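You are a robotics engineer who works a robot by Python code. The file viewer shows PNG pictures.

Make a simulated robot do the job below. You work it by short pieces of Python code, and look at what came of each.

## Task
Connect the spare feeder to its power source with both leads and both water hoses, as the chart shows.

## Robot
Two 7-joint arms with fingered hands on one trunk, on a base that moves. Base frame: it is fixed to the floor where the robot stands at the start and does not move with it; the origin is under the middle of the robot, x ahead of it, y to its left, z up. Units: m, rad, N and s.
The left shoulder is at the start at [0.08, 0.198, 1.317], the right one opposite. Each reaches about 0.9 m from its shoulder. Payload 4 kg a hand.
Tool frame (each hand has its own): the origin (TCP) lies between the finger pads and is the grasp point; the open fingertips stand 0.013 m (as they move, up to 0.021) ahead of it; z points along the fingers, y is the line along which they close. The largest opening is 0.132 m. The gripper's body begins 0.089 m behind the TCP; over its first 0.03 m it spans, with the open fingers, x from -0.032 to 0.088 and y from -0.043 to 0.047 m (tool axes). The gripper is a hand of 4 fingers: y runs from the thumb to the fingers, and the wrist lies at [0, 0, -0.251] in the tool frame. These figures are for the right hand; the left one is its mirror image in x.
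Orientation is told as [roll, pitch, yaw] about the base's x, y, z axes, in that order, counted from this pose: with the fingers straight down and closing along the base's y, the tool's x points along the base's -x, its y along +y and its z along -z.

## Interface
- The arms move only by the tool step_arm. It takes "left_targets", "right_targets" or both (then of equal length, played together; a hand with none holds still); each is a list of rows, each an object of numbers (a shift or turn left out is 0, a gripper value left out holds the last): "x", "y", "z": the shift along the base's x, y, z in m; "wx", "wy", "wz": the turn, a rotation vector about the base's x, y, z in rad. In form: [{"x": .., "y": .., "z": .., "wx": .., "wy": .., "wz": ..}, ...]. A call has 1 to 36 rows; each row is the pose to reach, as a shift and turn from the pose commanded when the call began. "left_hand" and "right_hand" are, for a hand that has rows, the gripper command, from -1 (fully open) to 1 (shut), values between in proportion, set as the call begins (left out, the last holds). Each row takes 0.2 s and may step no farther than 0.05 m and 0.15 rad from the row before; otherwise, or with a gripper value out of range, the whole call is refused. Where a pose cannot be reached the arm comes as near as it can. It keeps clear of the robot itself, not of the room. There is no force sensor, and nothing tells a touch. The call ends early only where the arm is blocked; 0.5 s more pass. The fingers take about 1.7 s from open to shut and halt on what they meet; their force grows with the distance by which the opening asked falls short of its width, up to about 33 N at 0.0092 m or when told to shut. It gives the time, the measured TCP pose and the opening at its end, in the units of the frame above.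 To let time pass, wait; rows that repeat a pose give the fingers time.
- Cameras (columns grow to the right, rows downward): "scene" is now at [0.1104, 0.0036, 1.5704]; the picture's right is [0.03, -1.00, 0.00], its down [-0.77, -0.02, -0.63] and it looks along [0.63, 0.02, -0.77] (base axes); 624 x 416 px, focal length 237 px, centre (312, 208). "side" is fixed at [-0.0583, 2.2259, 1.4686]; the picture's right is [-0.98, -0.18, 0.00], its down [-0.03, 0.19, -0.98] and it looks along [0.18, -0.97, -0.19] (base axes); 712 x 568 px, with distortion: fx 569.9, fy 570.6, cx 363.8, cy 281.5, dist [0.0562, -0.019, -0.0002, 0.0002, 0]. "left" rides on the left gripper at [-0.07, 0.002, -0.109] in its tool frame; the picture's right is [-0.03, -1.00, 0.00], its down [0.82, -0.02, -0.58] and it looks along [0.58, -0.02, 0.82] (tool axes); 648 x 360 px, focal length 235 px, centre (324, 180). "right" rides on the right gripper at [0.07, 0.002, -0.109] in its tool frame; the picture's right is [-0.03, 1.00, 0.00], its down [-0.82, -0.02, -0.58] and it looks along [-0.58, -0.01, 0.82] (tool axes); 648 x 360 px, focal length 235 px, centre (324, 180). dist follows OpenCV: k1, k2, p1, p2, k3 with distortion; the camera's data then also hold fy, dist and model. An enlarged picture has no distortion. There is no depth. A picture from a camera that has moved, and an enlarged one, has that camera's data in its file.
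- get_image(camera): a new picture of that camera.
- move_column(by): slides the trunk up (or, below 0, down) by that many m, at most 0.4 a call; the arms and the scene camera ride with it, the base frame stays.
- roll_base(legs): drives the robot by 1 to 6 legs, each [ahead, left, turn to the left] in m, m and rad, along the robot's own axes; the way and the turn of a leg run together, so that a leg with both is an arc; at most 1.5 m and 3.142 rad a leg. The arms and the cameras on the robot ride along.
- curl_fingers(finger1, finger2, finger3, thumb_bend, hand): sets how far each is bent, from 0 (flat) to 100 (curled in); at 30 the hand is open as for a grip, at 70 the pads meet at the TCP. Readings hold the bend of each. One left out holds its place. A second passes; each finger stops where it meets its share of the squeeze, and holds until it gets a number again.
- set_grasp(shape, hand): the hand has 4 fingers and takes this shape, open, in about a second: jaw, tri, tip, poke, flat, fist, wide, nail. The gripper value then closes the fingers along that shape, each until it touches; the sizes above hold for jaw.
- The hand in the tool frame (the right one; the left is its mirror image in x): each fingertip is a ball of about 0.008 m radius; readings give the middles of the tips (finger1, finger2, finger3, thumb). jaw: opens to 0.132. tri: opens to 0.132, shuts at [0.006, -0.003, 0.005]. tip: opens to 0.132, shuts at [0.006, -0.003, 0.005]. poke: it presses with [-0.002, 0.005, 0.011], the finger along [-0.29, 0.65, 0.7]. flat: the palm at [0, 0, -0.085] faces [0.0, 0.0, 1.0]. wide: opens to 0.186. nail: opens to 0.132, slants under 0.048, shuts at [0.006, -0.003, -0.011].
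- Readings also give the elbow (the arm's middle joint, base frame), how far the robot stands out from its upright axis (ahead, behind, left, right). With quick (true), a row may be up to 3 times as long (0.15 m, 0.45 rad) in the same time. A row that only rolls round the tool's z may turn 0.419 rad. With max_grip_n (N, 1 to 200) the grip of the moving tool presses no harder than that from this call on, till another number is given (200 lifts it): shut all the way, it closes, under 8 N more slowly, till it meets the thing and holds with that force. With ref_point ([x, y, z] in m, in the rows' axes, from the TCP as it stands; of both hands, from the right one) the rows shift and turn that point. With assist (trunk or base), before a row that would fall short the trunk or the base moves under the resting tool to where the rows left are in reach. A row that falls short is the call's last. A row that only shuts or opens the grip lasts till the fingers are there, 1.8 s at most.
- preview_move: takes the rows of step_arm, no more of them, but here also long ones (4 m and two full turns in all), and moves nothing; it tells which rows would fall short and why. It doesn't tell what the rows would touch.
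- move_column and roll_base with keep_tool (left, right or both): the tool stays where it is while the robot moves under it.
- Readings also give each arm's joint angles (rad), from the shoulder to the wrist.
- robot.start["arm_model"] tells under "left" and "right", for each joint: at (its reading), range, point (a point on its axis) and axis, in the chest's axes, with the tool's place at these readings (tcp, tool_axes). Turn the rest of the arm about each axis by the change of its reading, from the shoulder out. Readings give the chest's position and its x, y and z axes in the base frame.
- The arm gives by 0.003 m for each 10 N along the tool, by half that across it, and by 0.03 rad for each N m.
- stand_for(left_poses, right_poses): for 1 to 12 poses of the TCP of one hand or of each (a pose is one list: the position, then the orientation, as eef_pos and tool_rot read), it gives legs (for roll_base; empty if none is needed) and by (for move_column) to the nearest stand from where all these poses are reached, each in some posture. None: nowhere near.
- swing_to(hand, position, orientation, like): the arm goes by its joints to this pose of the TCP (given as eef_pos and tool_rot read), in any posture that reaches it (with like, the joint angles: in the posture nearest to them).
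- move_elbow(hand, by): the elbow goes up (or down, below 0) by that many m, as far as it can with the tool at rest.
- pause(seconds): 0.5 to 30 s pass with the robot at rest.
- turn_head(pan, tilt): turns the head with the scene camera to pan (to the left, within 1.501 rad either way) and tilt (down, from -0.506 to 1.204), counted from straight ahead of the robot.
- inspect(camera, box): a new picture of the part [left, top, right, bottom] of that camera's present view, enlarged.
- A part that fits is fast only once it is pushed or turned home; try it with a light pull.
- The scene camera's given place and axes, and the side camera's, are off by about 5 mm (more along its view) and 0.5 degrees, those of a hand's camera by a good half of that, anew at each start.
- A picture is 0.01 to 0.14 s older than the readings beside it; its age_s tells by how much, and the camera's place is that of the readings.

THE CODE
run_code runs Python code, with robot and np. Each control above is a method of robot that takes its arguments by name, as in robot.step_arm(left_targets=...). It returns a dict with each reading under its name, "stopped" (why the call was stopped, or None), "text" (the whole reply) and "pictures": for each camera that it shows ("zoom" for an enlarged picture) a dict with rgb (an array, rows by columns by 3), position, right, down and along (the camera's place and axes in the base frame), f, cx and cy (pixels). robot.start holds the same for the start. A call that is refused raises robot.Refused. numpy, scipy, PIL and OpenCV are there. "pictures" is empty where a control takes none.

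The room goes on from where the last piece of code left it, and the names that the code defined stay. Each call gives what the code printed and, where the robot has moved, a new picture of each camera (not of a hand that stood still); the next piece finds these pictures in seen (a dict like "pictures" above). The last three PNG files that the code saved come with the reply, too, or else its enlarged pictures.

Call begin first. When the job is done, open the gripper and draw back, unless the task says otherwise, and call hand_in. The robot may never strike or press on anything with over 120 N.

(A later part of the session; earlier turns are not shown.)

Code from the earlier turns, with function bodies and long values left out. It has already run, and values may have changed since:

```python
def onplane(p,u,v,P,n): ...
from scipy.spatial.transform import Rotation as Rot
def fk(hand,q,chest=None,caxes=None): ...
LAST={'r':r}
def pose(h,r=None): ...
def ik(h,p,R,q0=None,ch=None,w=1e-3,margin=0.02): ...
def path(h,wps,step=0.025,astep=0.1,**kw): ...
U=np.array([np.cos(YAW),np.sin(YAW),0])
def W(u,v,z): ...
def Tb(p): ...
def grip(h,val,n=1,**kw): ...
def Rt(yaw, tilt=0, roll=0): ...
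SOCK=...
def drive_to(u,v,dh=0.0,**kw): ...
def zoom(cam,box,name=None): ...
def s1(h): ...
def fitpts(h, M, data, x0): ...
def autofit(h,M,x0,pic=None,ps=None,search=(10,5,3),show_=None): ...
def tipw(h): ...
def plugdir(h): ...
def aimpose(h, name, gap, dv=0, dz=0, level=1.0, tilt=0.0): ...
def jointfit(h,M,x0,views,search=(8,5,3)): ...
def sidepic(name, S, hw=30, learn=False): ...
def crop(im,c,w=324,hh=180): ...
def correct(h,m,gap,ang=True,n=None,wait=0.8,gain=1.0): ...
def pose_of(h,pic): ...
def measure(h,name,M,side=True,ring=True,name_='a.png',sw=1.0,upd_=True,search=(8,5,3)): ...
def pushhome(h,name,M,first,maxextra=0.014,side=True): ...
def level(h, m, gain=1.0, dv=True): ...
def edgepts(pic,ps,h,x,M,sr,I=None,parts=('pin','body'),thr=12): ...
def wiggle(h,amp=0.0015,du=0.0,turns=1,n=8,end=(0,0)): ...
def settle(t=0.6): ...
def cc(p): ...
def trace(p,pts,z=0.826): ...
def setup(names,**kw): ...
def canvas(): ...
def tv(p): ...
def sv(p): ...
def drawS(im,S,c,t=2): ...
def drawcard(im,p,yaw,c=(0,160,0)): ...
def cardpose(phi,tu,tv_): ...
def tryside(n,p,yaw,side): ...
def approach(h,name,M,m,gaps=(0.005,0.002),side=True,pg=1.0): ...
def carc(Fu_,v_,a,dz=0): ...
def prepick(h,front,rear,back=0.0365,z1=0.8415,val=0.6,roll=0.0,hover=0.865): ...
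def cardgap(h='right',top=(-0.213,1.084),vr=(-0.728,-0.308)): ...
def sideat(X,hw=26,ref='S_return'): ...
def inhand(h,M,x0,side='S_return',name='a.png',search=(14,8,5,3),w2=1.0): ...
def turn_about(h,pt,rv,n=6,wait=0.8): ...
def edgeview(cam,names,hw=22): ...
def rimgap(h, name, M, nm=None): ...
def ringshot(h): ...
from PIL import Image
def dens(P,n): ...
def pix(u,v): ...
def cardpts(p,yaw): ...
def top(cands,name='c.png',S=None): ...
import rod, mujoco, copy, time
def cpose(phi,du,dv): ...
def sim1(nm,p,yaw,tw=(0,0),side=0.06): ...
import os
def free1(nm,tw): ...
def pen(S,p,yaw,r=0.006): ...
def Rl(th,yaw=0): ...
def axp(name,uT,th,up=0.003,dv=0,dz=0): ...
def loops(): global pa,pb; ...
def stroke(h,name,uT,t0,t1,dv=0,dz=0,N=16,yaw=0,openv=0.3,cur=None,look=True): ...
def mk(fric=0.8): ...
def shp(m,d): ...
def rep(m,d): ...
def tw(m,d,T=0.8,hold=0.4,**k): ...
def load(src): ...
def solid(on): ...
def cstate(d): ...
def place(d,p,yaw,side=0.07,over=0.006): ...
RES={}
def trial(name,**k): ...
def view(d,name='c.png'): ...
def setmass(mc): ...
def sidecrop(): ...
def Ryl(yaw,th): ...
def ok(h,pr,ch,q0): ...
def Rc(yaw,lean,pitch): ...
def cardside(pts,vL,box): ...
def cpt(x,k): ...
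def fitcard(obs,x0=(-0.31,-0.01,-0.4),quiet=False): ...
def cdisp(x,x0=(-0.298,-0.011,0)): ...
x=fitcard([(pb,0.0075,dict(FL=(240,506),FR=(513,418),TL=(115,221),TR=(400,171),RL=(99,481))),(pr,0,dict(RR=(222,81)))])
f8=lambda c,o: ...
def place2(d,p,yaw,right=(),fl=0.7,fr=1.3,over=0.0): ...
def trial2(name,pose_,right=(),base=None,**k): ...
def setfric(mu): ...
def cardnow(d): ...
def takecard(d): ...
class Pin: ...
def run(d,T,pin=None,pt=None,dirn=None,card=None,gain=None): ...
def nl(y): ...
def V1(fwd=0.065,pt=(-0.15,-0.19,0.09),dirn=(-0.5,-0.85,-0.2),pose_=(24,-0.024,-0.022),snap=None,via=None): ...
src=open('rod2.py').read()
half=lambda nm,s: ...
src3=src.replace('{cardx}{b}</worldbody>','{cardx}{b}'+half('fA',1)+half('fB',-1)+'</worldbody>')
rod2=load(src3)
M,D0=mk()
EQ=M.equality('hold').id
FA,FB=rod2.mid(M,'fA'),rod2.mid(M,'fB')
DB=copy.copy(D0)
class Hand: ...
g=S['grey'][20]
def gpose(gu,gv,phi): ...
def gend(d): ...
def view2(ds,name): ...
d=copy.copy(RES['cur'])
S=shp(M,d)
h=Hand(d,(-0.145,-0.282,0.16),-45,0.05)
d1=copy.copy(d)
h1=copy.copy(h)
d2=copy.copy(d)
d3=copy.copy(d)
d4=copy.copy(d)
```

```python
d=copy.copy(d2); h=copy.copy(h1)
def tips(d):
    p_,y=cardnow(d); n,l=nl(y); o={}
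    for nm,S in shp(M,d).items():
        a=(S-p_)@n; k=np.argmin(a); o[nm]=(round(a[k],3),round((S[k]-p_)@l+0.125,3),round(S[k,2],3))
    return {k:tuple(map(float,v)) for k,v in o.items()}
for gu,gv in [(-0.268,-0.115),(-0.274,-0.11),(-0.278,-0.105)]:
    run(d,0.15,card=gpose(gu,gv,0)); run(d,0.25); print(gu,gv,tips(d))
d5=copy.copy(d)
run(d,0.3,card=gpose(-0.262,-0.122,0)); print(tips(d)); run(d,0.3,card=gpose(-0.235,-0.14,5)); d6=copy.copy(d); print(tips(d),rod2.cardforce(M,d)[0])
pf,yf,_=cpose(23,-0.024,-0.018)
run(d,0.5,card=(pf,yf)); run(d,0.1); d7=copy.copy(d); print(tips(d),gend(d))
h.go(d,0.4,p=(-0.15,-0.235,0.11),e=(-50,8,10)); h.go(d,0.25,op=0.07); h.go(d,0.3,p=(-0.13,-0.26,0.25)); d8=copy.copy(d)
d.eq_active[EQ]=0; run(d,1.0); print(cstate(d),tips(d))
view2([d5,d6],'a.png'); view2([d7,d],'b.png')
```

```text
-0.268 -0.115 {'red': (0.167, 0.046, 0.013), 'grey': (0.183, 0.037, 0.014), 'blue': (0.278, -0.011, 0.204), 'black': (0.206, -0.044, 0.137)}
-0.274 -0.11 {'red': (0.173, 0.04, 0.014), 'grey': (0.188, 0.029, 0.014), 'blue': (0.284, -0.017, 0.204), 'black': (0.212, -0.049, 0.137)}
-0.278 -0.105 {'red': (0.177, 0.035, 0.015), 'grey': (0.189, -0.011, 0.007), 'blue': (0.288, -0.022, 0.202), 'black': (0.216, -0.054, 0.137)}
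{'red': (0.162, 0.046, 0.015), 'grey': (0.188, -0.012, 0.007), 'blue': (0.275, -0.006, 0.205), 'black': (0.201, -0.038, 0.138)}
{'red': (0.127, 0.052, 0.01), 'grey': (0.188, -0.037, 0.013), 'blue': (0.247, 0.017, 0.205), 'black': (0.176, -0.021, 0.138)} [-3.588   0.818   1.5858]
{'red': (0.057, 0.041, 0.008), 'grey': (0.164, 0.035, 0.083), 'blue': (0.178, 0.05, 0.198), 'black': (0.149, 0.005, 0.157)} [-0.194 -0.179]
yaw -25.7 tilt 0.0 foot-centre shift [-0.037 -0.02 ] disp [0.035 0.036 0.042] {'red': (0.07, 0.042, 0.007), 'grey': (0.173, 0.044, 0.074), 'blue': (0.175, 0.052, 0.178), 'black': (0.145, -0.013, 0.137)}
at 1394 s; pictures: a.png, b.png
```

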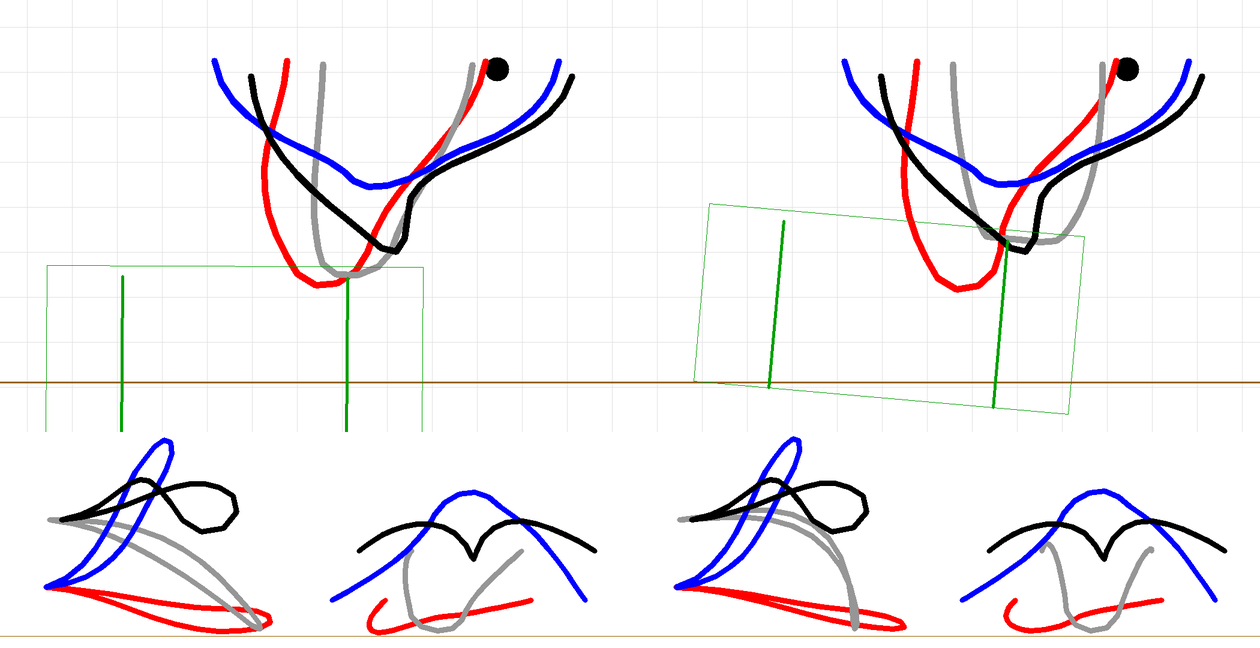

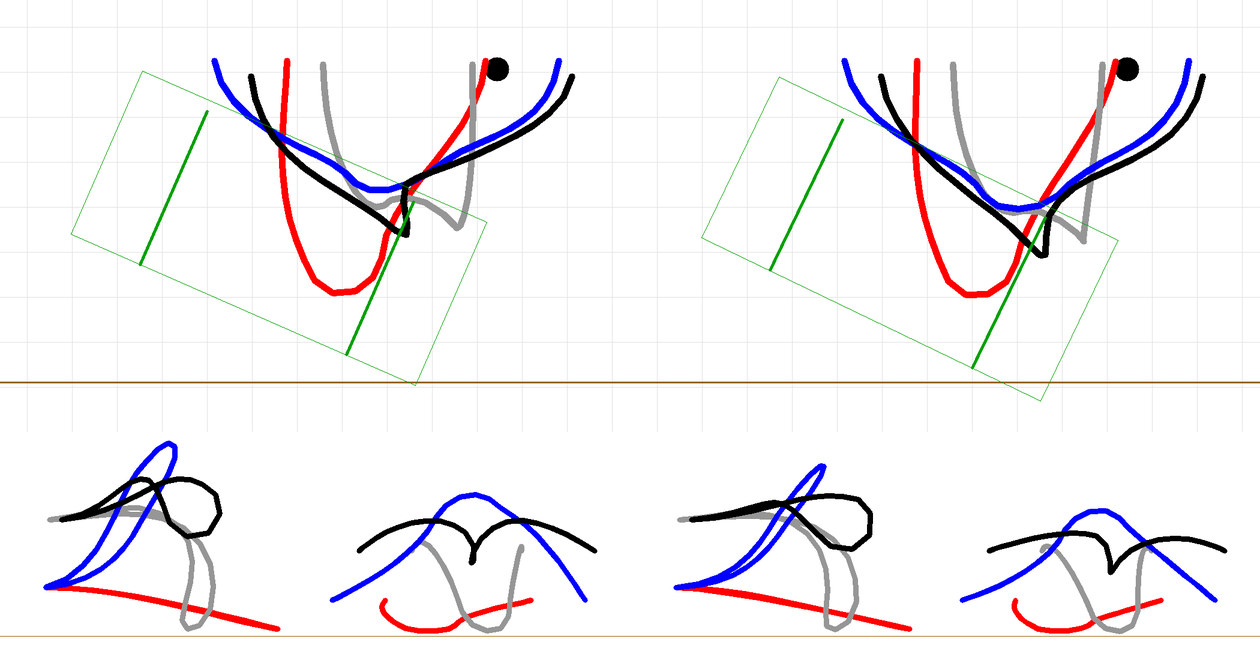

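```python
def sweep(mu=0.8,snap=False):
    setfric(mu); d=copy.copy(d2); 
    run(d,0.3,card=gpose(-0.30,-0.11,0)); run(d,0.3,card=gpose(-0.305,-0.01,-8)); run(d,0.2); e1=copy.copy(d)
    run(d,0.3,card=gpose(-0.235,-0.01,-8)); e2=copy.copy(d)
    run(d,0.5,card=gpose(-0.225,-0.11,0)); e3=copy.copy(d); print(tips(d),np.round(rod2.cardforce(M,d)[0],2))
    if snap: view2([e1,e2,e3],'a.png')
    return d
def finish(d,pose_,snap=None):
    d=copy.copy(d); h=copy.copy(h1); pf,yf,_=cpose(*pose_)
    run(d,0.6,card=(pf,yf)); run(d,0.1); e4=copy.copy(d); print(tips(d),gend(d))
    h.go(d,0.4,p=(-0.15,-0.235,0.11),e=(-50,8,10)); h.go(d,0.25,op=0.07); h.go(d,0.3,p=(-0.13,-0.26,0.25))
    d.eq_active[EQ]=0; run(d,1.0); print(pose_,cstate(d),tips(d))
    if snap: view2([e4,d],snap)
    return d
dS=sweep(0.8,True)
dF=finish(dS,(23,-0.024,-0.018),'b.png')
dF2=finish(dS,(24,-0.024,-0.030),'c.png')
```

```text
{'red': (0.105, -0.05, 0.013), 'grey': (0.122, -0.068, 0.008), 'blue': (0.232, -0.024, 0.199), 'black': (0.161, -0.054, 0.138)} [ 0.29  0.97 -0.23]
{'red': (0.115, -0.078, 0.015), 'grey': (0.126, -0.073, 0.011), 'blue': (0.178, 0.047, 0.199), 'black': (0.144, -0.018, 0.135)} [-0.19  -0.177]
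(23, -0.024, -0.018) yaw -25.2 tilt 0.0 foot-centre shift [-0.062  0.05 ] disp [0.107 0.085 0.08 ] {'red': (0.143, -0.046, 0.013), 'grey': (0.16, -0.053, 0.014), 'blue': (0.184, -0.018, 0.111), 'black': (0.188, -0.023, 0.049)}
{'red': (0.124, -0.075, 0.015), 'grey': (0.134, -0.07, 0.013), 'blue': (0.174, 0.059, 0.198), 'black': (0.146, -0.016, 0.136)} [-0.192 -0.189]
(24, -0.024, -0.03) yaw -26.9 tilt 0.0 foot-centre shift [-0.067  0.051] disp [0.111 0.089 0.084] {'red': (0.151, -0.043, 0.014), 'grey': (0.17, -0.049, 0.013), 'blue': (0.194, -0.013, 0.117), 'black': (0.2, -0.018, 0.046)}
at 1394 s; pictures: a.png, b.png, c.png
```

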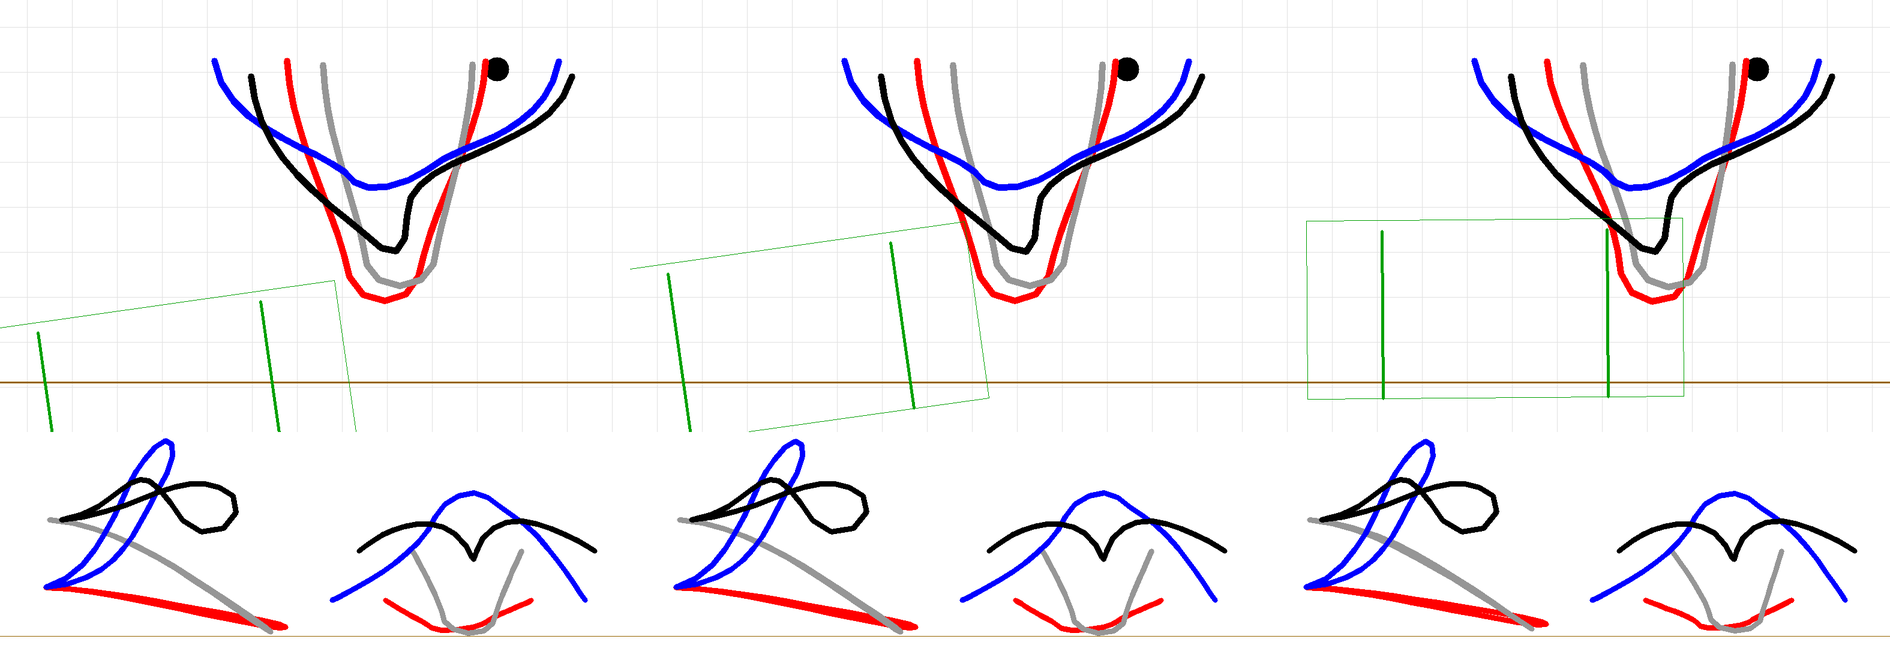

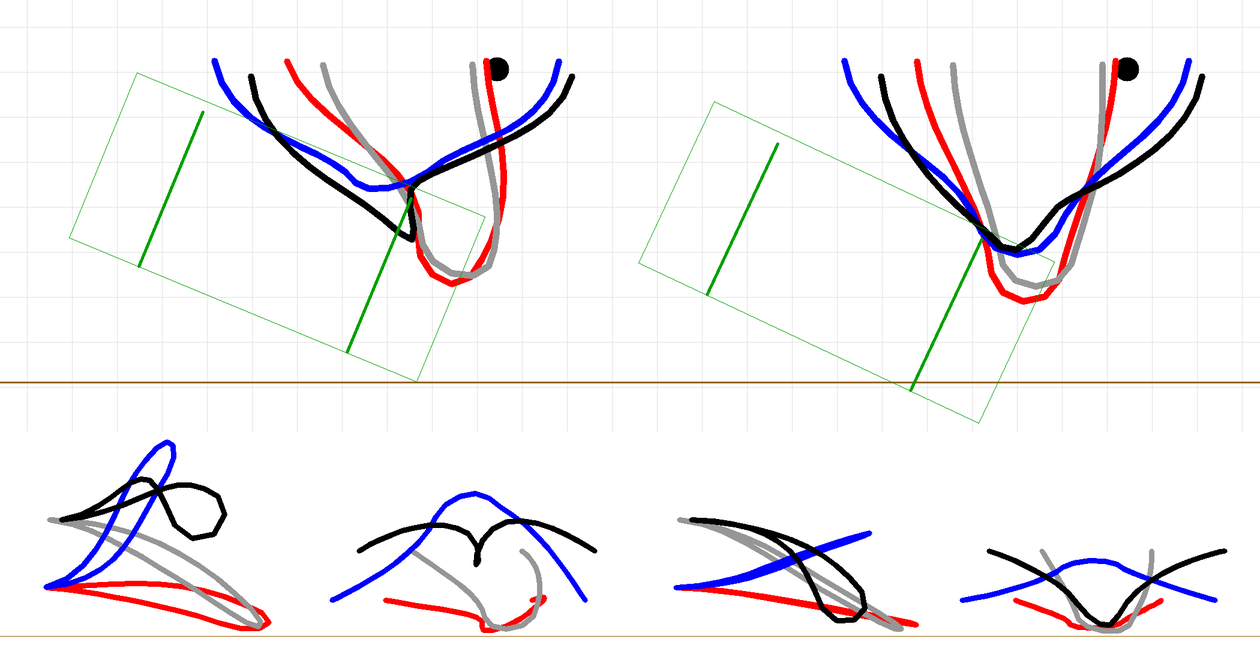

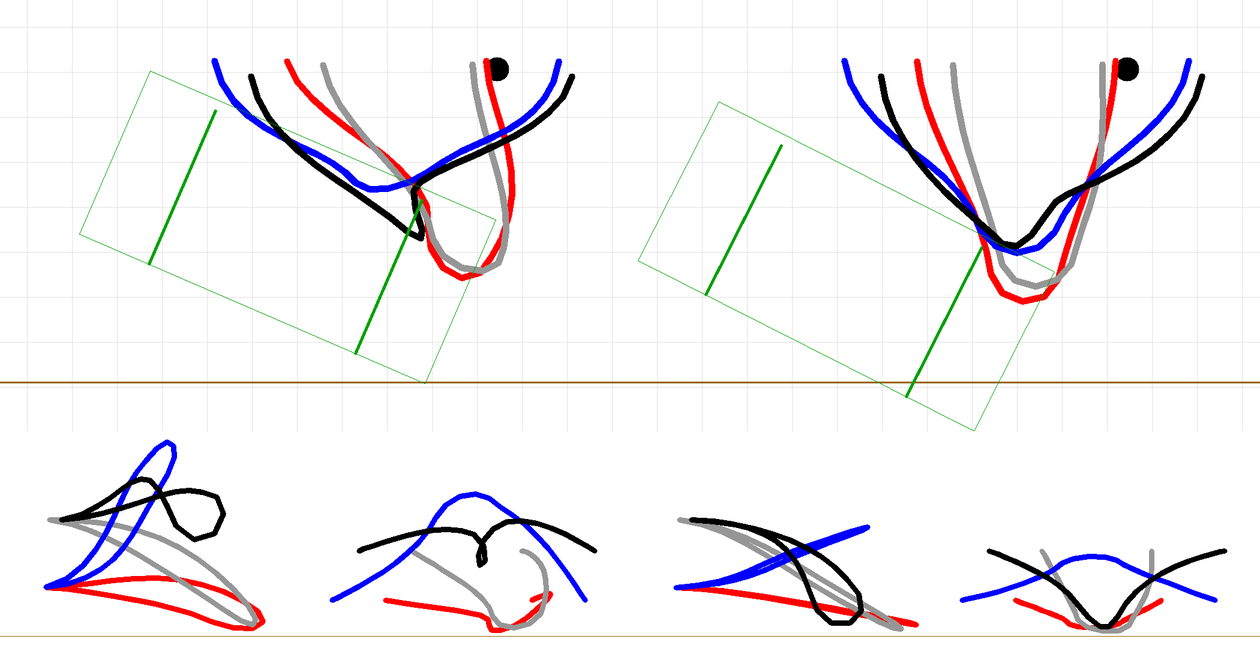

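```python
def finish2(d,pose_,hp,he,snap=None,low=0.10):
    d=copy.copy(d); h=copy.copy(h1); pf,yf,_=cpose(*pose_)
    h.go(d,0.4,p=hp,e=he)
    run(d,0.6,card=(pf,yf)); run(d,0.1); e4=copy.copy(d); print(tips(d),gend(d))
    h.go(d,0.4,p=(hp[0]-0.01,hp[1],low)); h.go(d,0.3,op=0.08); h.go(d,0.3,p=(-0.13,-0.24,0.27))
    d.eq_active[EQ]=0; run(d,1.0); print(pose_,cstate(d),tips(d))
    if snap: view2([e4,d],snap)
    return d
dF=finish2(dS,(23,-0.024,-0.018),(-0.15,-0.185,0.13),(-60,8,10),'a.png')
dF=finish2(dS,(24,-0.024,-0.028),(-0.15,-0.185,0.13),(-60,8,10))
dF3=finish2(d1,(26,-0.024,-0.032),(-0.15,-0.20,0.15),(-60,8,10),'b.png',low=0.13)
```

```text
{'red': (0.115, -0.077, 0.014), 'grey': (0.125, -0.072, 0.01), 'blue': (0.165, 0.069, 0.174), 'black': (0.138, -0.007, 0.178)} [-0.191 -0.177]
(23, -0.024, -0.018) yaw -24.1 tilt 0.0 foot-centre shift [-0.066  0.051] disp [0.108 0.088 0.083] {'red': (0.141, -0.045, 0.014), 'grey': (0.158, -0.052, 0.015), 'blue': (0.179, -0.019, 0.076), 'black': (0.172, -0.053, 0.073)}
{'red': (0.123, -0.073, 0.014), 'grey': (0.133, -0.069, 0.011), 'blue': (0.162, 0.079, 0.173), 'black': (0.14, 0.0, 0.177)} [-0.194 -0.188]
(24, -0.024, -0.028) yaw -25.3 tilt 0.0 foot-centre shift [-0.074  0.056] disp [0.118 0.098 0.093] {'red': (0.151, -0.043, 0.015), 'grey': (0.169, -0.049, 0.014), 'blue': (0.192, -0.019, 0.076), 'black': (0.185, -0.051, 0.07)}
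{'red': (0.057, 0.042, 0.008), 'grey': (0.077, 0.042, 0.019), 'blue': (0.174, 0.089, 0.184), 'black': (0.129, 0.019, 0.187)} [-0.201 -0.194]
(26, -0.024, -0.032) yaw -27.3 tilt 0.0 foot-centre shift [-0.034 -0.053] disp [0.024 0.052 0.063] {'red': (0.063, 0.051, 0.009), 'grey': (0.08, 0.047, 0.015), 'blue': (0.11, 0.062, 0.084), 'black': (0.104, 0.031, 0.076)}
at 1394 s; pictures: a.png, b.png
```

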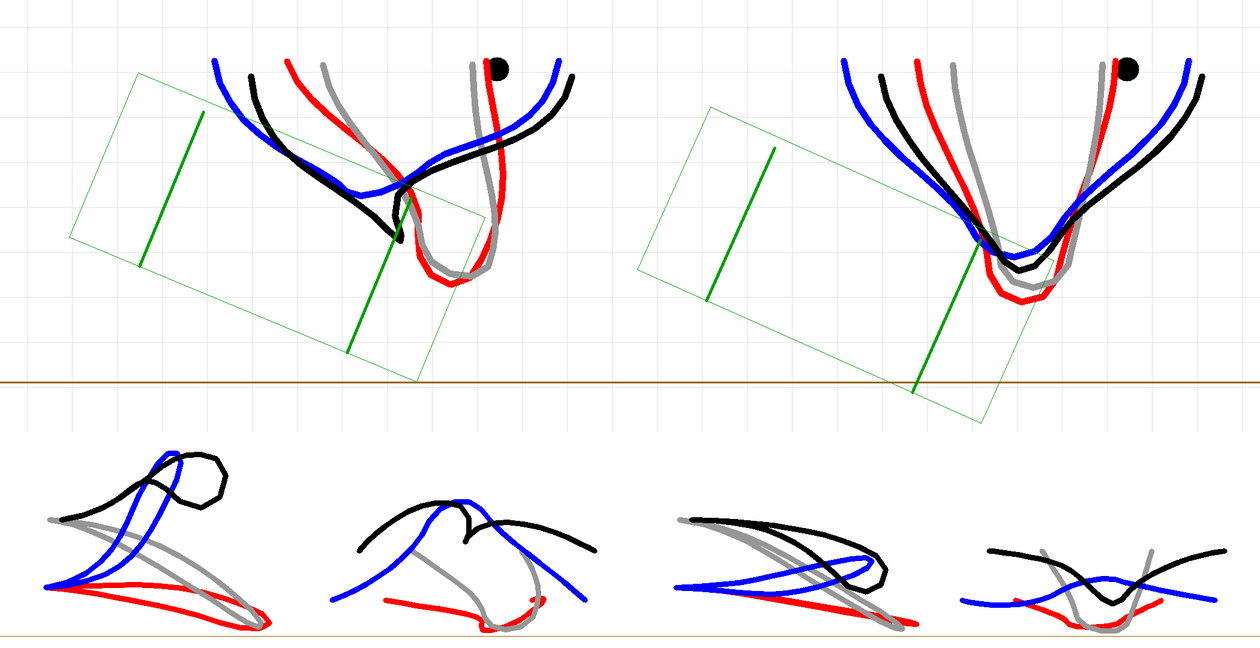

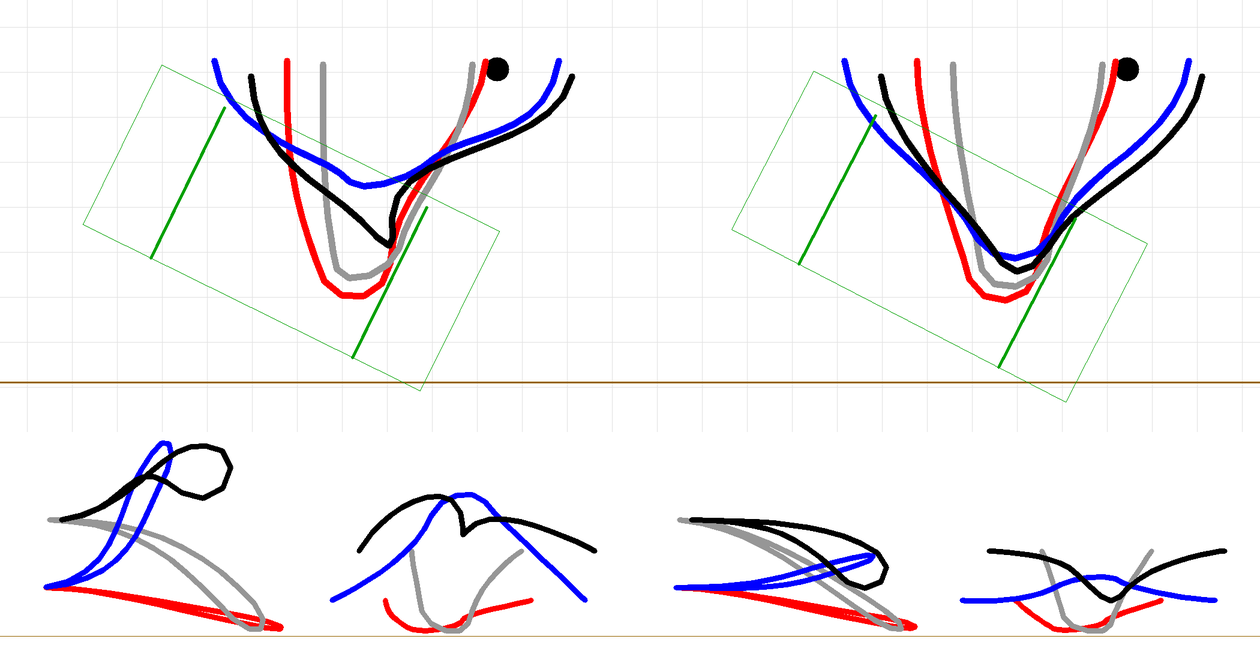

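```python
setfric(0.8); setmass(0.08); solid(True)
def pushback(d,pose_,over=0.01):
    d=copy.copy(d); takecard(d); pf,yf,_=cpose(*pose_); n,l=nl(yf)
    run(d,0.4,card=(pf+l*over,yf)); run(d,0.1); run(d,0.15,card=(pf,yf)); run(d,0.15); d.eq_active[EQ]=0; run(d,0.8)
    print('   ',pose_,cstate(d)); return d
TW={}
d=copy.copy(RES['cur'])
for i,(db,dg) in enumerate([(0,180),(0,120),(130,0),(0,120),(130,0)]):
    tw(M,d,T=0.5,hold=0.2,black=(0,db),grey=(0,dg)); print(i,cstate(d)); TW[i]=(copy.copy(d),pushback(d,(25,-0.02,-0.024)))
view2([TW[0][0],TW[1][0],TW[2][0]],'a.png'); view2([TW[2][1],TW[3][1],TW[4][1]],'b.png')
```

```text
0 yaw -25.8 tilt 0.0 foot-centre shift [-0.034 -0.051] disp [0.025 0.051 0.061]
    (25, -0.02, -0.024) yaw -27.0 tilt 0.0 foot-centre shift [-0.031 -0.044] disp [0.02  0.044 0.054]
1 yaw -25.8 tilt 0.0 foot-centre shift [-0.034 -0.051] disp [0.025 0.051 0.061]
    (25, -0.02, -0.024) yaw -27.2 tilt 0.0 foot-centre shift [-0.029 -0.042] disp [0.018 0.04  0.051]
2 yaw -25.8 tilt 0.0 foot-centre shift [-0.034 -0.051] disp [0.025 0.051 0.061]
    (25, -0.02, -0.024) yaw -25.5 tilt 0.0 foot-centre shift [-0.026 -0.035] disp [0.018 0.034 0.043]
3 yaw -25.8 tilt 0.0 foot-centre shift [-0.034 -0.051] disp [0.025 0.051 0.061]
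    (25, -0.02, -0.024) yaw -25.5 tilt 0.0 foot-centre shift [-0.024 -0.033] disp [0.018 0.031 0.041]
4 yaw -25.8 tilt 0.0 foot-centre shift [-0.034 -0.051] disp [0.025 0.051 0.061]
    (25, -0.02, -0.024) yaw -25.4 tilt 0.0 foot-centre shift [-0.024 -0.03 ] disp [0.019 0.029 0.038]
at 1394 s; pictures: a.png, b.png
```

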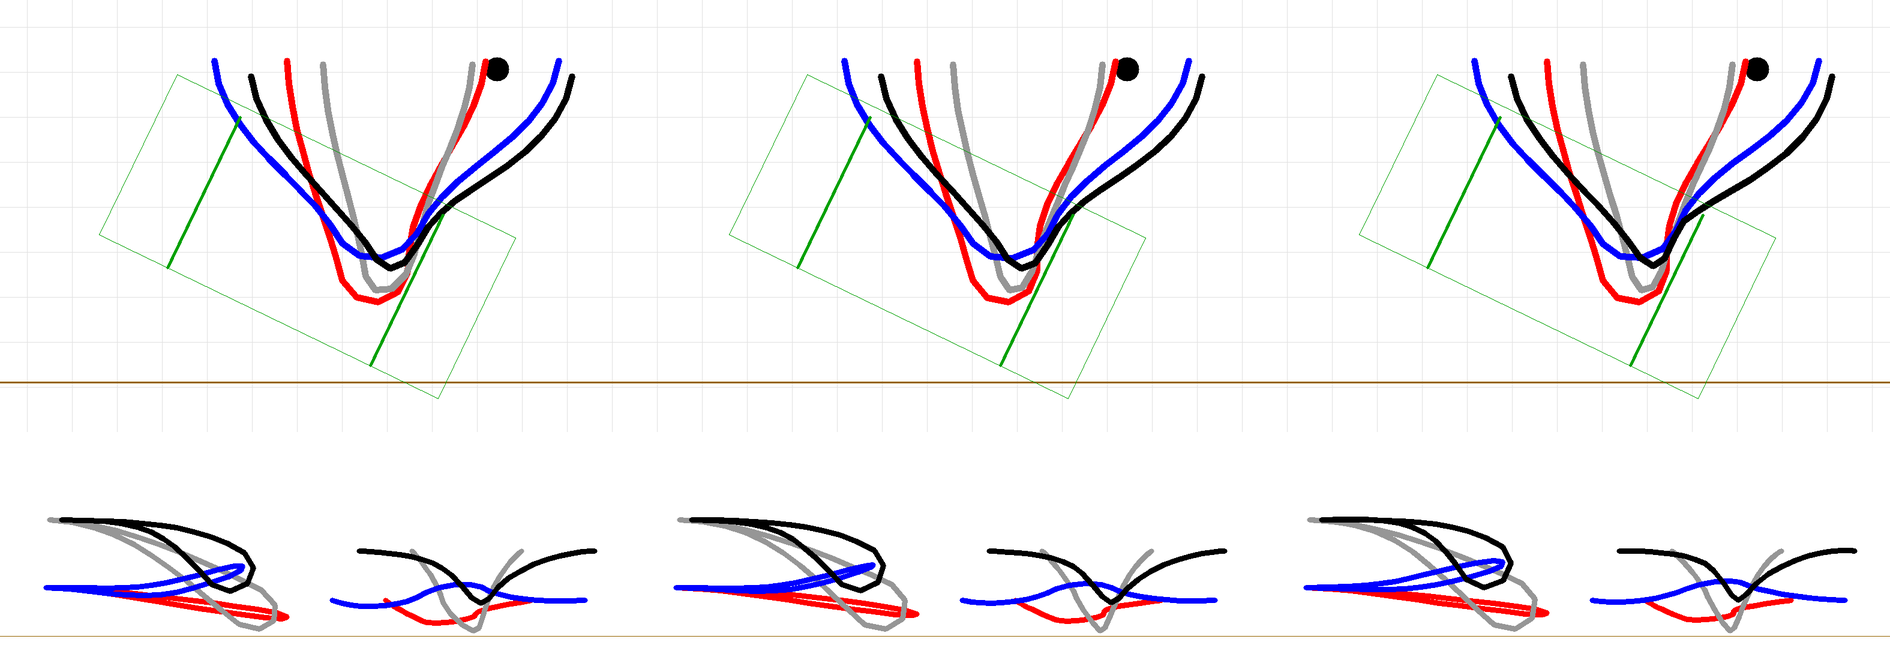

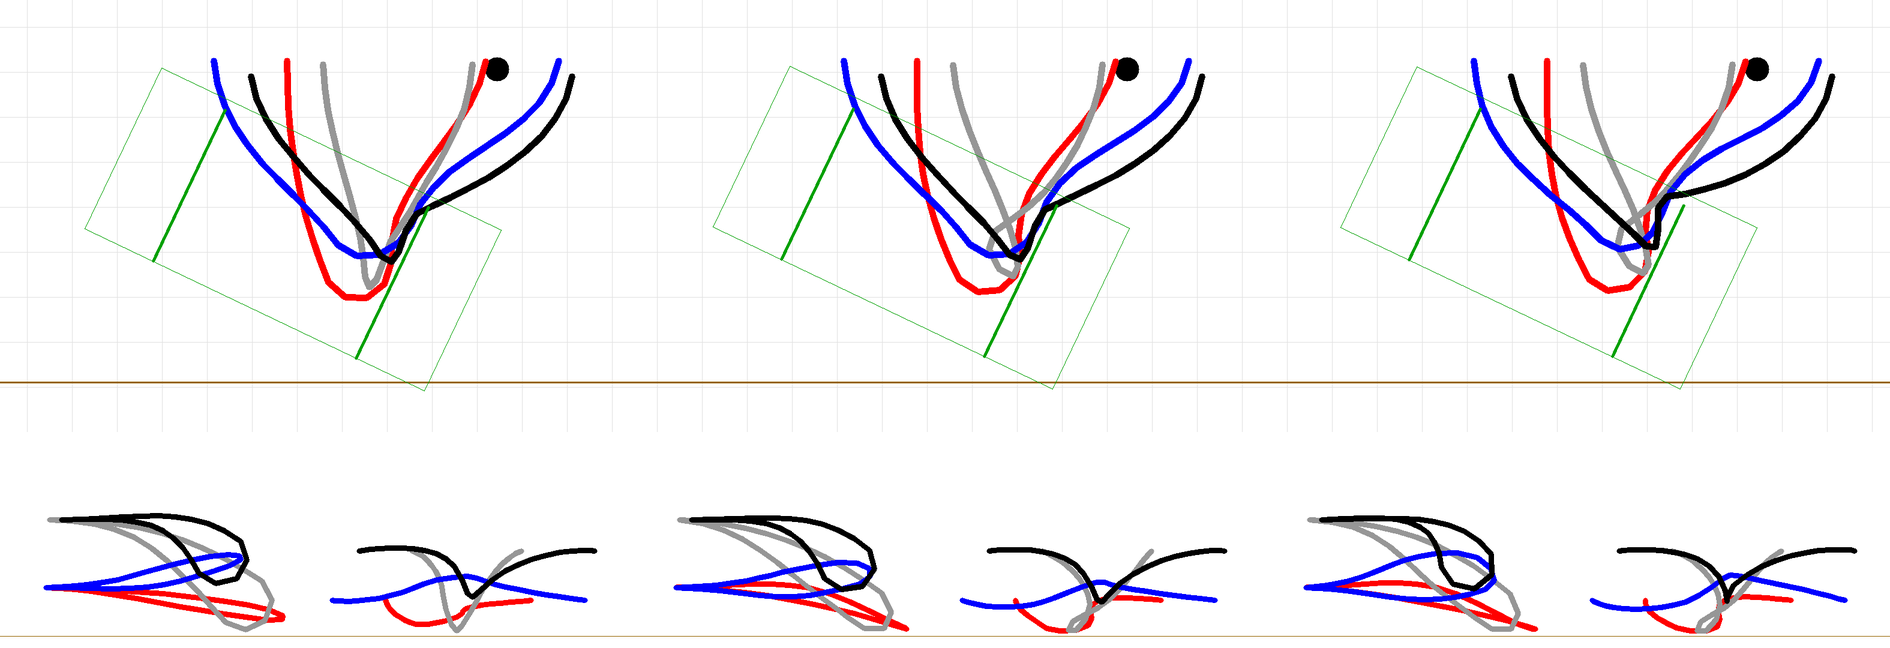

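```python
p0,R0=pose('left'); pT=Tb(p0)
path('left',[(W(pT[0]+0.008,pT[1],1.11),R0),(W(pT[0],pT[1]+0.02,1.16),R0),(W(-0.26,0.08,1.17),Rt(np.radians(90)))],step=0.015); settle(0.5); s1('left')
rr=LAST['r']; QL=np.array(rr['left_joint angles']); QR=np.array(rr['right_joint angles']); ch=(np.array(rr['chest position']),np.array(rr['chest axes']))
xc=x.copy()
def cardclear(q,ch_,xc):
    P=fk('right',q,*ch_)[0]; P=np.array([Tb(a) for a in P]); A,B=cpt(xc,'TL'),cpt(xc,'TR')
    E=np.linspace(A,B,40); o=[]
    for i,j in [(3,4),(4,5),(5,6),(6,7)]:
        Sg=np.linspace(P[i],P[j],20); o.append(np.min(np.linalg.norm(Sg[:,None]-E[None],axis=2)))
    return np.round(o,3)
for name in ['F_control','F_power']:
    q=QR
    for t in (0,-15,-30,-45,0,15,30,45):
        o=ik('right',axp(name,-0.041,t),Rl(t),q0=q,ch=ch); q=o[0]; print(name,t,np.round(o[0],2),round(o[1],3),round(o[2],3),cardclear(q,ch,xc))
```

```text
left [-0.2591  0.0806  1.1719] [-0.003 -0.006 -1.571] w 0.0399 elb z 1.338 chest z 1.4321
F_control 0 [0.24 0.7  0.35 0.48 2.56 1.85 0.1 ] 0.0 0.0 [0.136 0.136 0.2   0.194]
F_control -15 [0.13 1.03 0.02 0.32 2.35 1.77 0.28] 0.0 0.0 [0.157 0.156 0.178 0.176]
F_control -30 [ 0.05  1.17 -0.21  0.33  2.12  1.82  0.38] 0.019 0.052 [0.154 0.141 0.142 0.142]
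F_control -45 [-0.03  1.14 -0.21  0.33  1.88  1.94  0.38] 0.043 0.12 [0.141 0.107 0.104 0.108]
F_control 0 [ 0.24  0.83 -0.04  0.83  2.5   1.96  0.05] 0.0 0.0 [0.12  0.12  0.2   0.194]
F_control 15 [ 0.35  0.75 -0.03  0.94  2.77  1.94 -0.04] 0.0 0.0 [0.124 0.124 0.22  0.209]
F_control 30 [ 0.42  0.75 -0.21  1.22  2.84  2.09 -0.14] 0.027 0.117 [0.132 0.132 0.223 0.202]
F_control 45 [ 0.5   0.72 -0.21  1.31  2.84  2.31 -0.31] 0.065 0.276 [0.153 0.153 0.234 0.189]
F_power 0 [ 0.43  0.51  0.54  0.54  2.52  1.93 -0.13] 0.0 0.0 [0.157 0.157 0.249 0.245]
F_power -15 [ 0.31  0.6   0.46  0.46  2.27  1.92 -0.  ] 0.0 0.0 [0.138 0.138 0.226 0.226]
F_power -30 [0.21 0.85 0.18 0.32 2.05 1.88 0.17] 0.0 0.0 [0.135 0.135 0.201 0.204]
F_power -45 [ 0.13  1.1  -0.21  0.33  1.84  1.88  0.32] 0.015 0.042 [0.129 0.122 0.158 0.173]
F_power 0 [ 0.43  0.68  0.06  0.97  2.44  2.08 -0.21] 0.0 0.0 [0.142 0.142 0.249 0.245]
F_power 15 [ 0.55  0.67  0.04  0.98  2.72  2.05 -0.29] 0.0 0.0 [0.172 0.172 0.269 0.259]
F_power 30 [ 0.64  0.76 -0.21  1.16  2.84  2.17 -0.4 ] 0.02 0.075 [0.194 0.194 0.281 0.256]
F_power 45 [ 0.73  0.75 -0.21  1.19  2.84  2.41 -0.61] 0.059 0.198 [0.218 0.22  0.296 0.237]
at 1403 s; pictures: scene, left, side
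```

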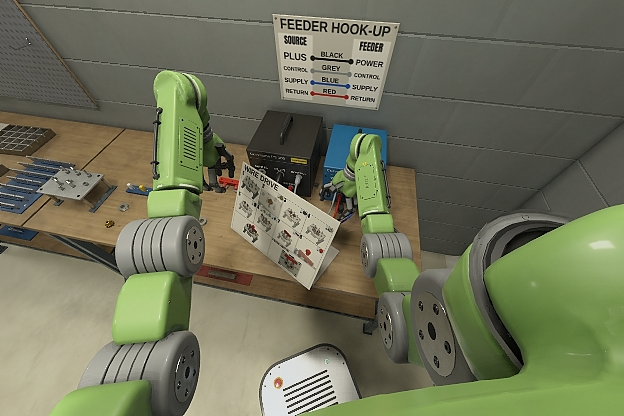

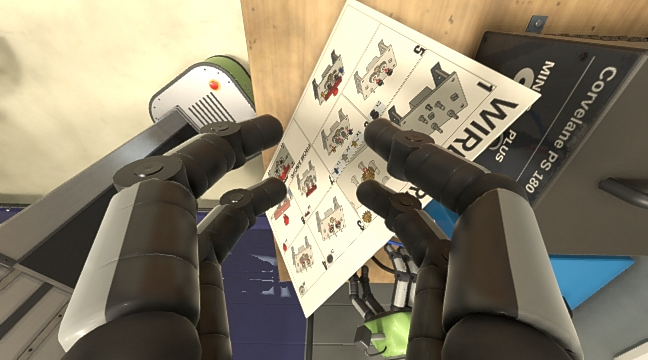

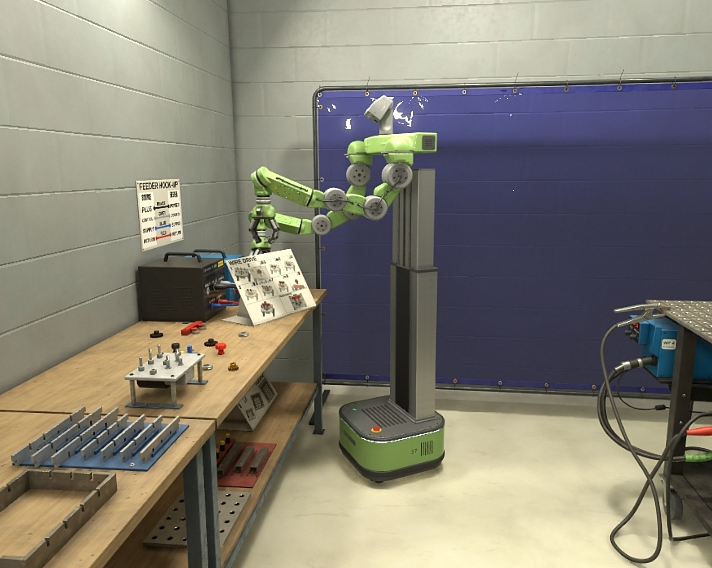

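```python
path('right',[(W(-0.13,-0.29,1.06),Rc(np.radians(-20),5,7)),(W(-0.155,-0.30,1.13),Rt(0))],step=0.02); grip('right',0.3)
drive_to(-0.68,-0.28,0.55); s1('left'); s1('right')
rr=LAST['r']; QR=np.array(rr['right_joint angles']); ch=(np.array(rr['chest position']),np.array(rr['chest axes']))
for name in ['F_control','F_power']:
    q=QR
    for t in (0,-20,-35,-45,0,15,25):
        o=ik('right',axp(name,-0.041,t),Rl(t),q0=q,ch=ch); q=o[0]; print(name,t,np.round(o[0],2),round(o[1],3),round(o[2],3),cardclear(q,ch,xc))
path('right',[(axp('F_control',-0.06,0,0.10),Rl(0)),(axp('F_control',-0.04,0,0.03),Rl(0))],step=0.015); settle(0.5); s1('right')
```

```text
base [-0.6805 -0.2769  0.547 ]
left [-0.1712  0.0982  1.1721] [-0.002 -0.005 -1.576] w 0.0399 elb z 1.336 chest z 1.4331
right [-0.069  -0.2835  1.1307] [-0.    -0.003 -0.003] w 0.0462 elb z 1.290 chest z 1.4331
F_control 0 [0.22 0.08 1.07 0.45 2.51 1.94 0.08] 0.0 0.0 [0.124 0.124 0.2   0.194]
F_control -20 [0.06 0.31 0.9  0.27 2.16 2.02 0.19] 0.0 0.0 [0.126 0.126 0.17  0.169]
F_control -35 [-0.04  0.61  0.57  0.15  1.94  2.06  0.3 ] 0.0 0.0 [0.126 0.122 0.144 0.147]
F_control -45 [-0.08  1.08 -0.2   0.32  1.81  2.09  0.37] 0.001 0.002 [0.123 0.107 0.12  0.134]
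F_control 0 [ 0.22  0.39  0.17  1.28  2.28  2.32 -0.15] 0.0 0.0 [0.08  0.084 0.2   0.194]
F_control 15 [ 0.35  0.34  0.15  1.36  2.61  2.23 -0.16] 0.0 0.0 [0.097 0.099 0.22  0.209]
F_control 25 [ 0.44  0.33  0.12  1.37  2.83  2.17 -0.17] 0.0 0.0 [0.112 0.113 0.231 0.218]
F_power 0 [ 0.44 -0.06  1.18  0.48  2.51  1.95 -0.16] 0.0 0.0 [0.152 0.152 0.249 0.245]
F_power -20 [ 0.26  0.05  1.12  0.37  2.15  1.99 -0.  ] 0.0 0.0 [0.125 0.125 0.219 0.219]
F_power -35 [0.15 0.21 0.96 0.25 1.9  2.04 0.1 ] 0.0 0.0 [0.112 0.112 0.191 0.197]
F_power -45 [0.09 0.37 0.77 0.16 1.74 2.08 0.18] 0.0 0.0 [0.106 0.106 0.168 0.185]
F_power 0 [ 0.44 -0.04  1.07  0.62  2.47  2.03 -0.2 ] 0.0 0.0 [0.145 0.145 0.249 0.245]
F_power 15 [ 0.59 -0.04  1.04  0.64  2.73  2.02 -0.31] 0.0 0.0 [0.169 0.169 0.269 0.259]
F_power 25 [ 0.68  0.07  0.75  0.88  2.84  2.14 -0.43] 0.0 0.0 [0.175 0.178 0.283 0.268]
right [-0.0381 -0.2432  0.9785] [-0.    -0.003 -0.002] w 0.0462 elb z 1.210 chest z 1.4333
at 1413 s; pictures: scene, right, left, side
```

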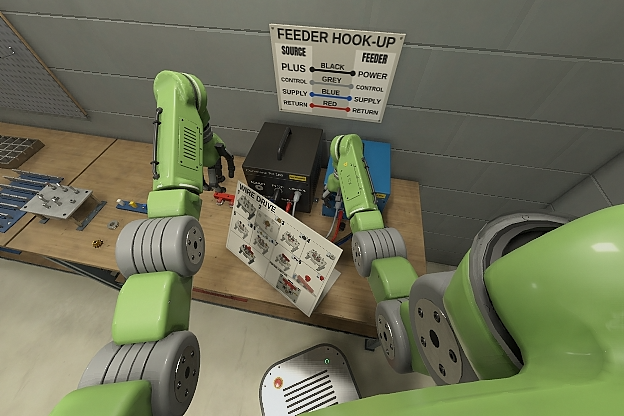

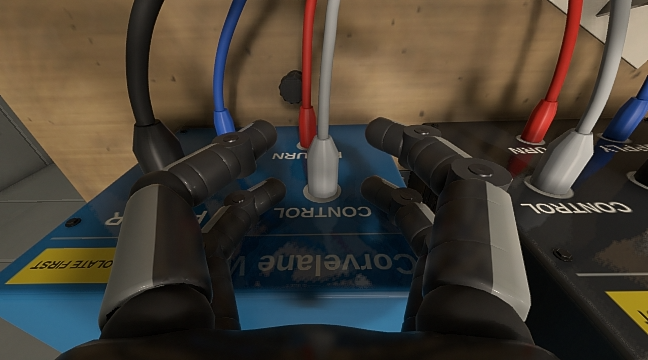

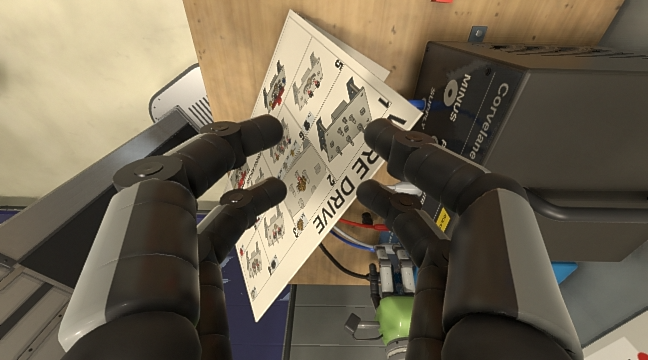

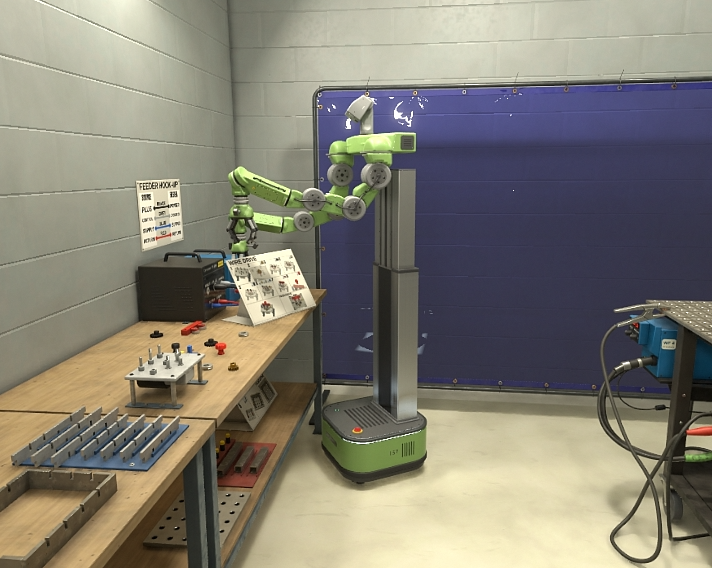

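```python
pr=seen['right']
print('ring',Tb(onplane(pr,322,192,W(0,0,0),U)),SOCK['F_control'],'tail',Tb(onplane(pr,324,138,W(-0.042,0,0),U)))
def clr():
    rr=LAST['r']; print('   card clearance',cardclear(np.array(rr['right_joint angles']),(np.array(rr['chest position']),np.array(rr['chest axes'])),xc))
path('right',[(axp('F_control',-0.04,0),Rl(0))],step=0.008); settle(0.4); s1('right'); clr()
p0=zoom('right',[220,80,440,260],'a.png')
stroke('right','F_control',-0.04,-33,20,N=14,cur=0,look=False); clr()
p1=zoom('right',[220,80,440,260],'b.png')
```

```text
ring [ 0.     -0.2452  0.9518] (-0.24526169089739913, 0.9485909499094922) tail [-0.042  -0.2424  0.9491]
right [-0.0402 -0.2448  0.9538] [-0.     0.002  0.003] w 0.0462 elb z 1.204 chest z 1.4333
   card clearance [0.108 0.108 0.202 0.195]
right [-0.041  -0.2459  0.9505] [-0.572  0.004 -0.002] w 0.0036 elb z 1.244 chest z 1.4331
right [-0.0406 -0.2464  0.951 ] [ 0.348  0.003 -0.006] w 0.0036 elb z 1.184 chest z 1.4333
right [-0.0372 -0.2443  0.9532] [ 0.346 -0.004 -0.005] w 0.0463 elb z 1.185 chest z 1.4335
   card clearance [0.122 0.122 0.228 0.216]
at 1424 s; pictures: scene, right, side, a.png, b.png
```

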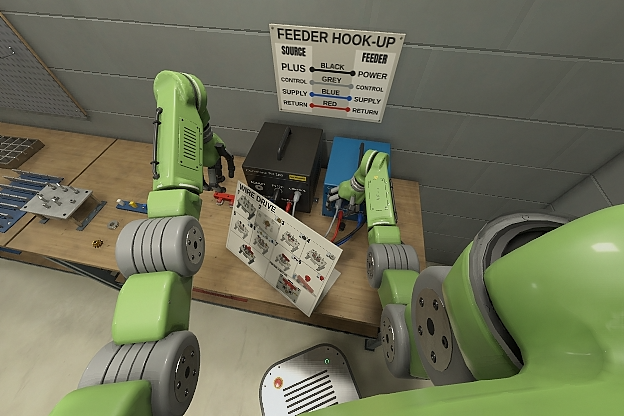

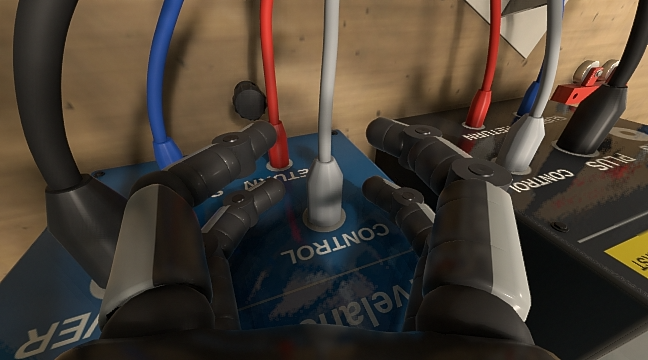

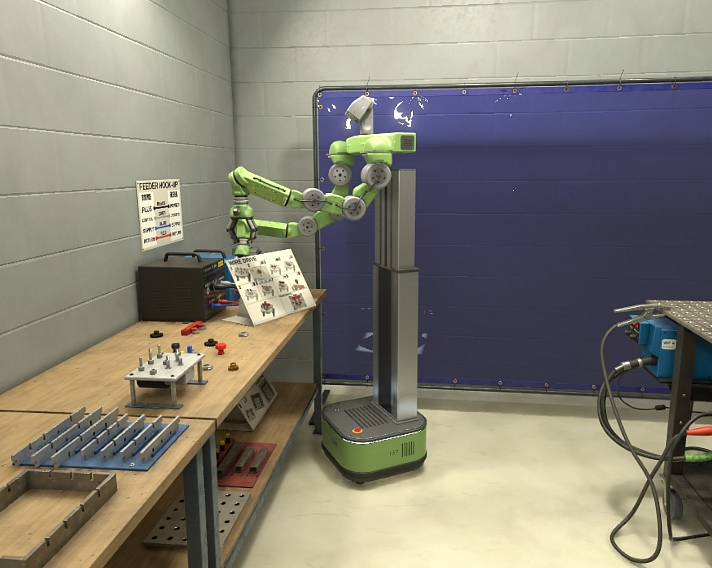

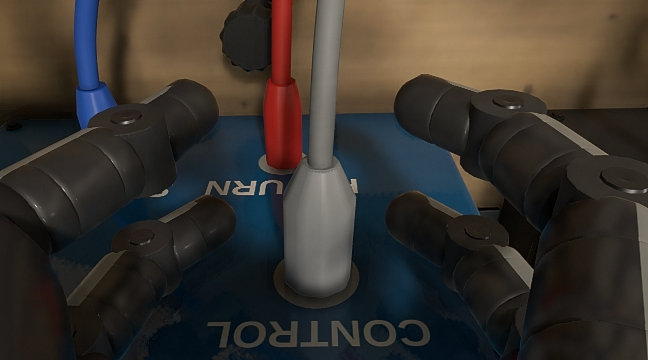

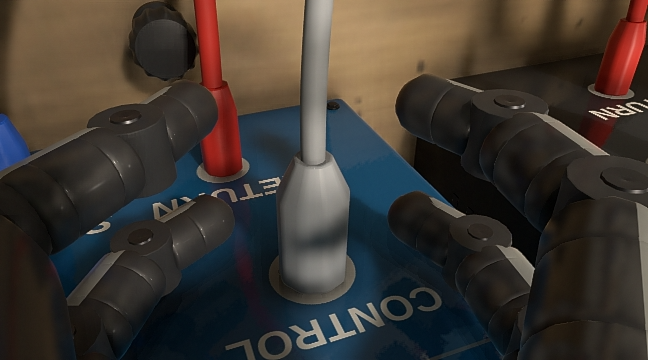

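```python
def strokes(name,n,t0,t1,uT,N=14,dv=0):
    f=lambda t:(axp(name,uT,t,dv=dv),Rl(t))
    for i in range(n):
        path('right',[f(t) for t in np.linspace(t1,t0,int(abs(t1-t0)/7)+2)[1:]],astep=0.14); settle(0.4)
        grip('right',1.0,max_grip_n=N); a=Tb(pose('right')[0])
        path('right',[f(t) for t in np.linspace(t0,t1,int(abs(t1-t0)/5)+2)[1:]]); settle(0.4)
        pH,RH=pose('right'); e=Rot.from_matrix(RH@Rl(t1).T).as_rotvec()@U
        grip('right',0.3); settle(0.4)
        pO,RO=pose('right'); eo=Rot.from_matrix(RO@Rl(t1).T).as_rotvec()@U
        print(i,np.round(a,4),np.round(Tb(pH),4),'roll err held/open',round(e,3),round(eo,3),'elb',round(LAST['r']['right_elbow'][2],3))
strokes('F_control',5,-33,20,-0.04); clr()
p1=zoom('right',[220,80,440,260],'b.png')
path('right',[(axp('F_control',-0.045,20,0.05),Rl(20)),(W(-0.075,-0.25,1.07),Rl(0))],step=0.015)
path('right',[(W(-0.075,-0.235,1.075),Rt(np.radians(70))),(W(-0.075,-0.22,1.075),Rt(np.radians(135)))],astep=0.14); settle(0.5); s1('right'); clr()
```

```text
0 [-0.0424 -0.2446  0.9496] [-0.0426 -0.245   0.9479] roll err held/open -0.004 -0.0 elb 1.19
1 [-0.0387 -0.2426  0.9515] [-0.0417 -0.2481  0.9505] roll err held/open -0.0 -0.001 elb 1.19
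2 [-0.0397 -0.2425  0.9509] [-0.0405 -0.2464  0.9513] roll err held/open -0.004 -0.003 elb 1.188
3 [-0.0403 -0.242   0.9515] [-0.039  -0.2472  0.9509] roll err held/open -0.002 -0.0 elb 1.193
4 [-0.042  -0.2431  0.9502] [-0.0379 -0.2441  0.9521] roll err held/open -0.002 -0.0 elb 1.19
   card clearance [0.125 0.125 0.228 0.215]
right [-0.075  -0.2197  1.0725] [-0.003 -0.004  2.362] w 0.0469 elb z 1.280 chest z 1.4182
   card clearance [0.187 0.187 0.229 0.153]
at 1480 s; pictures: scene, right, side, b.png
```

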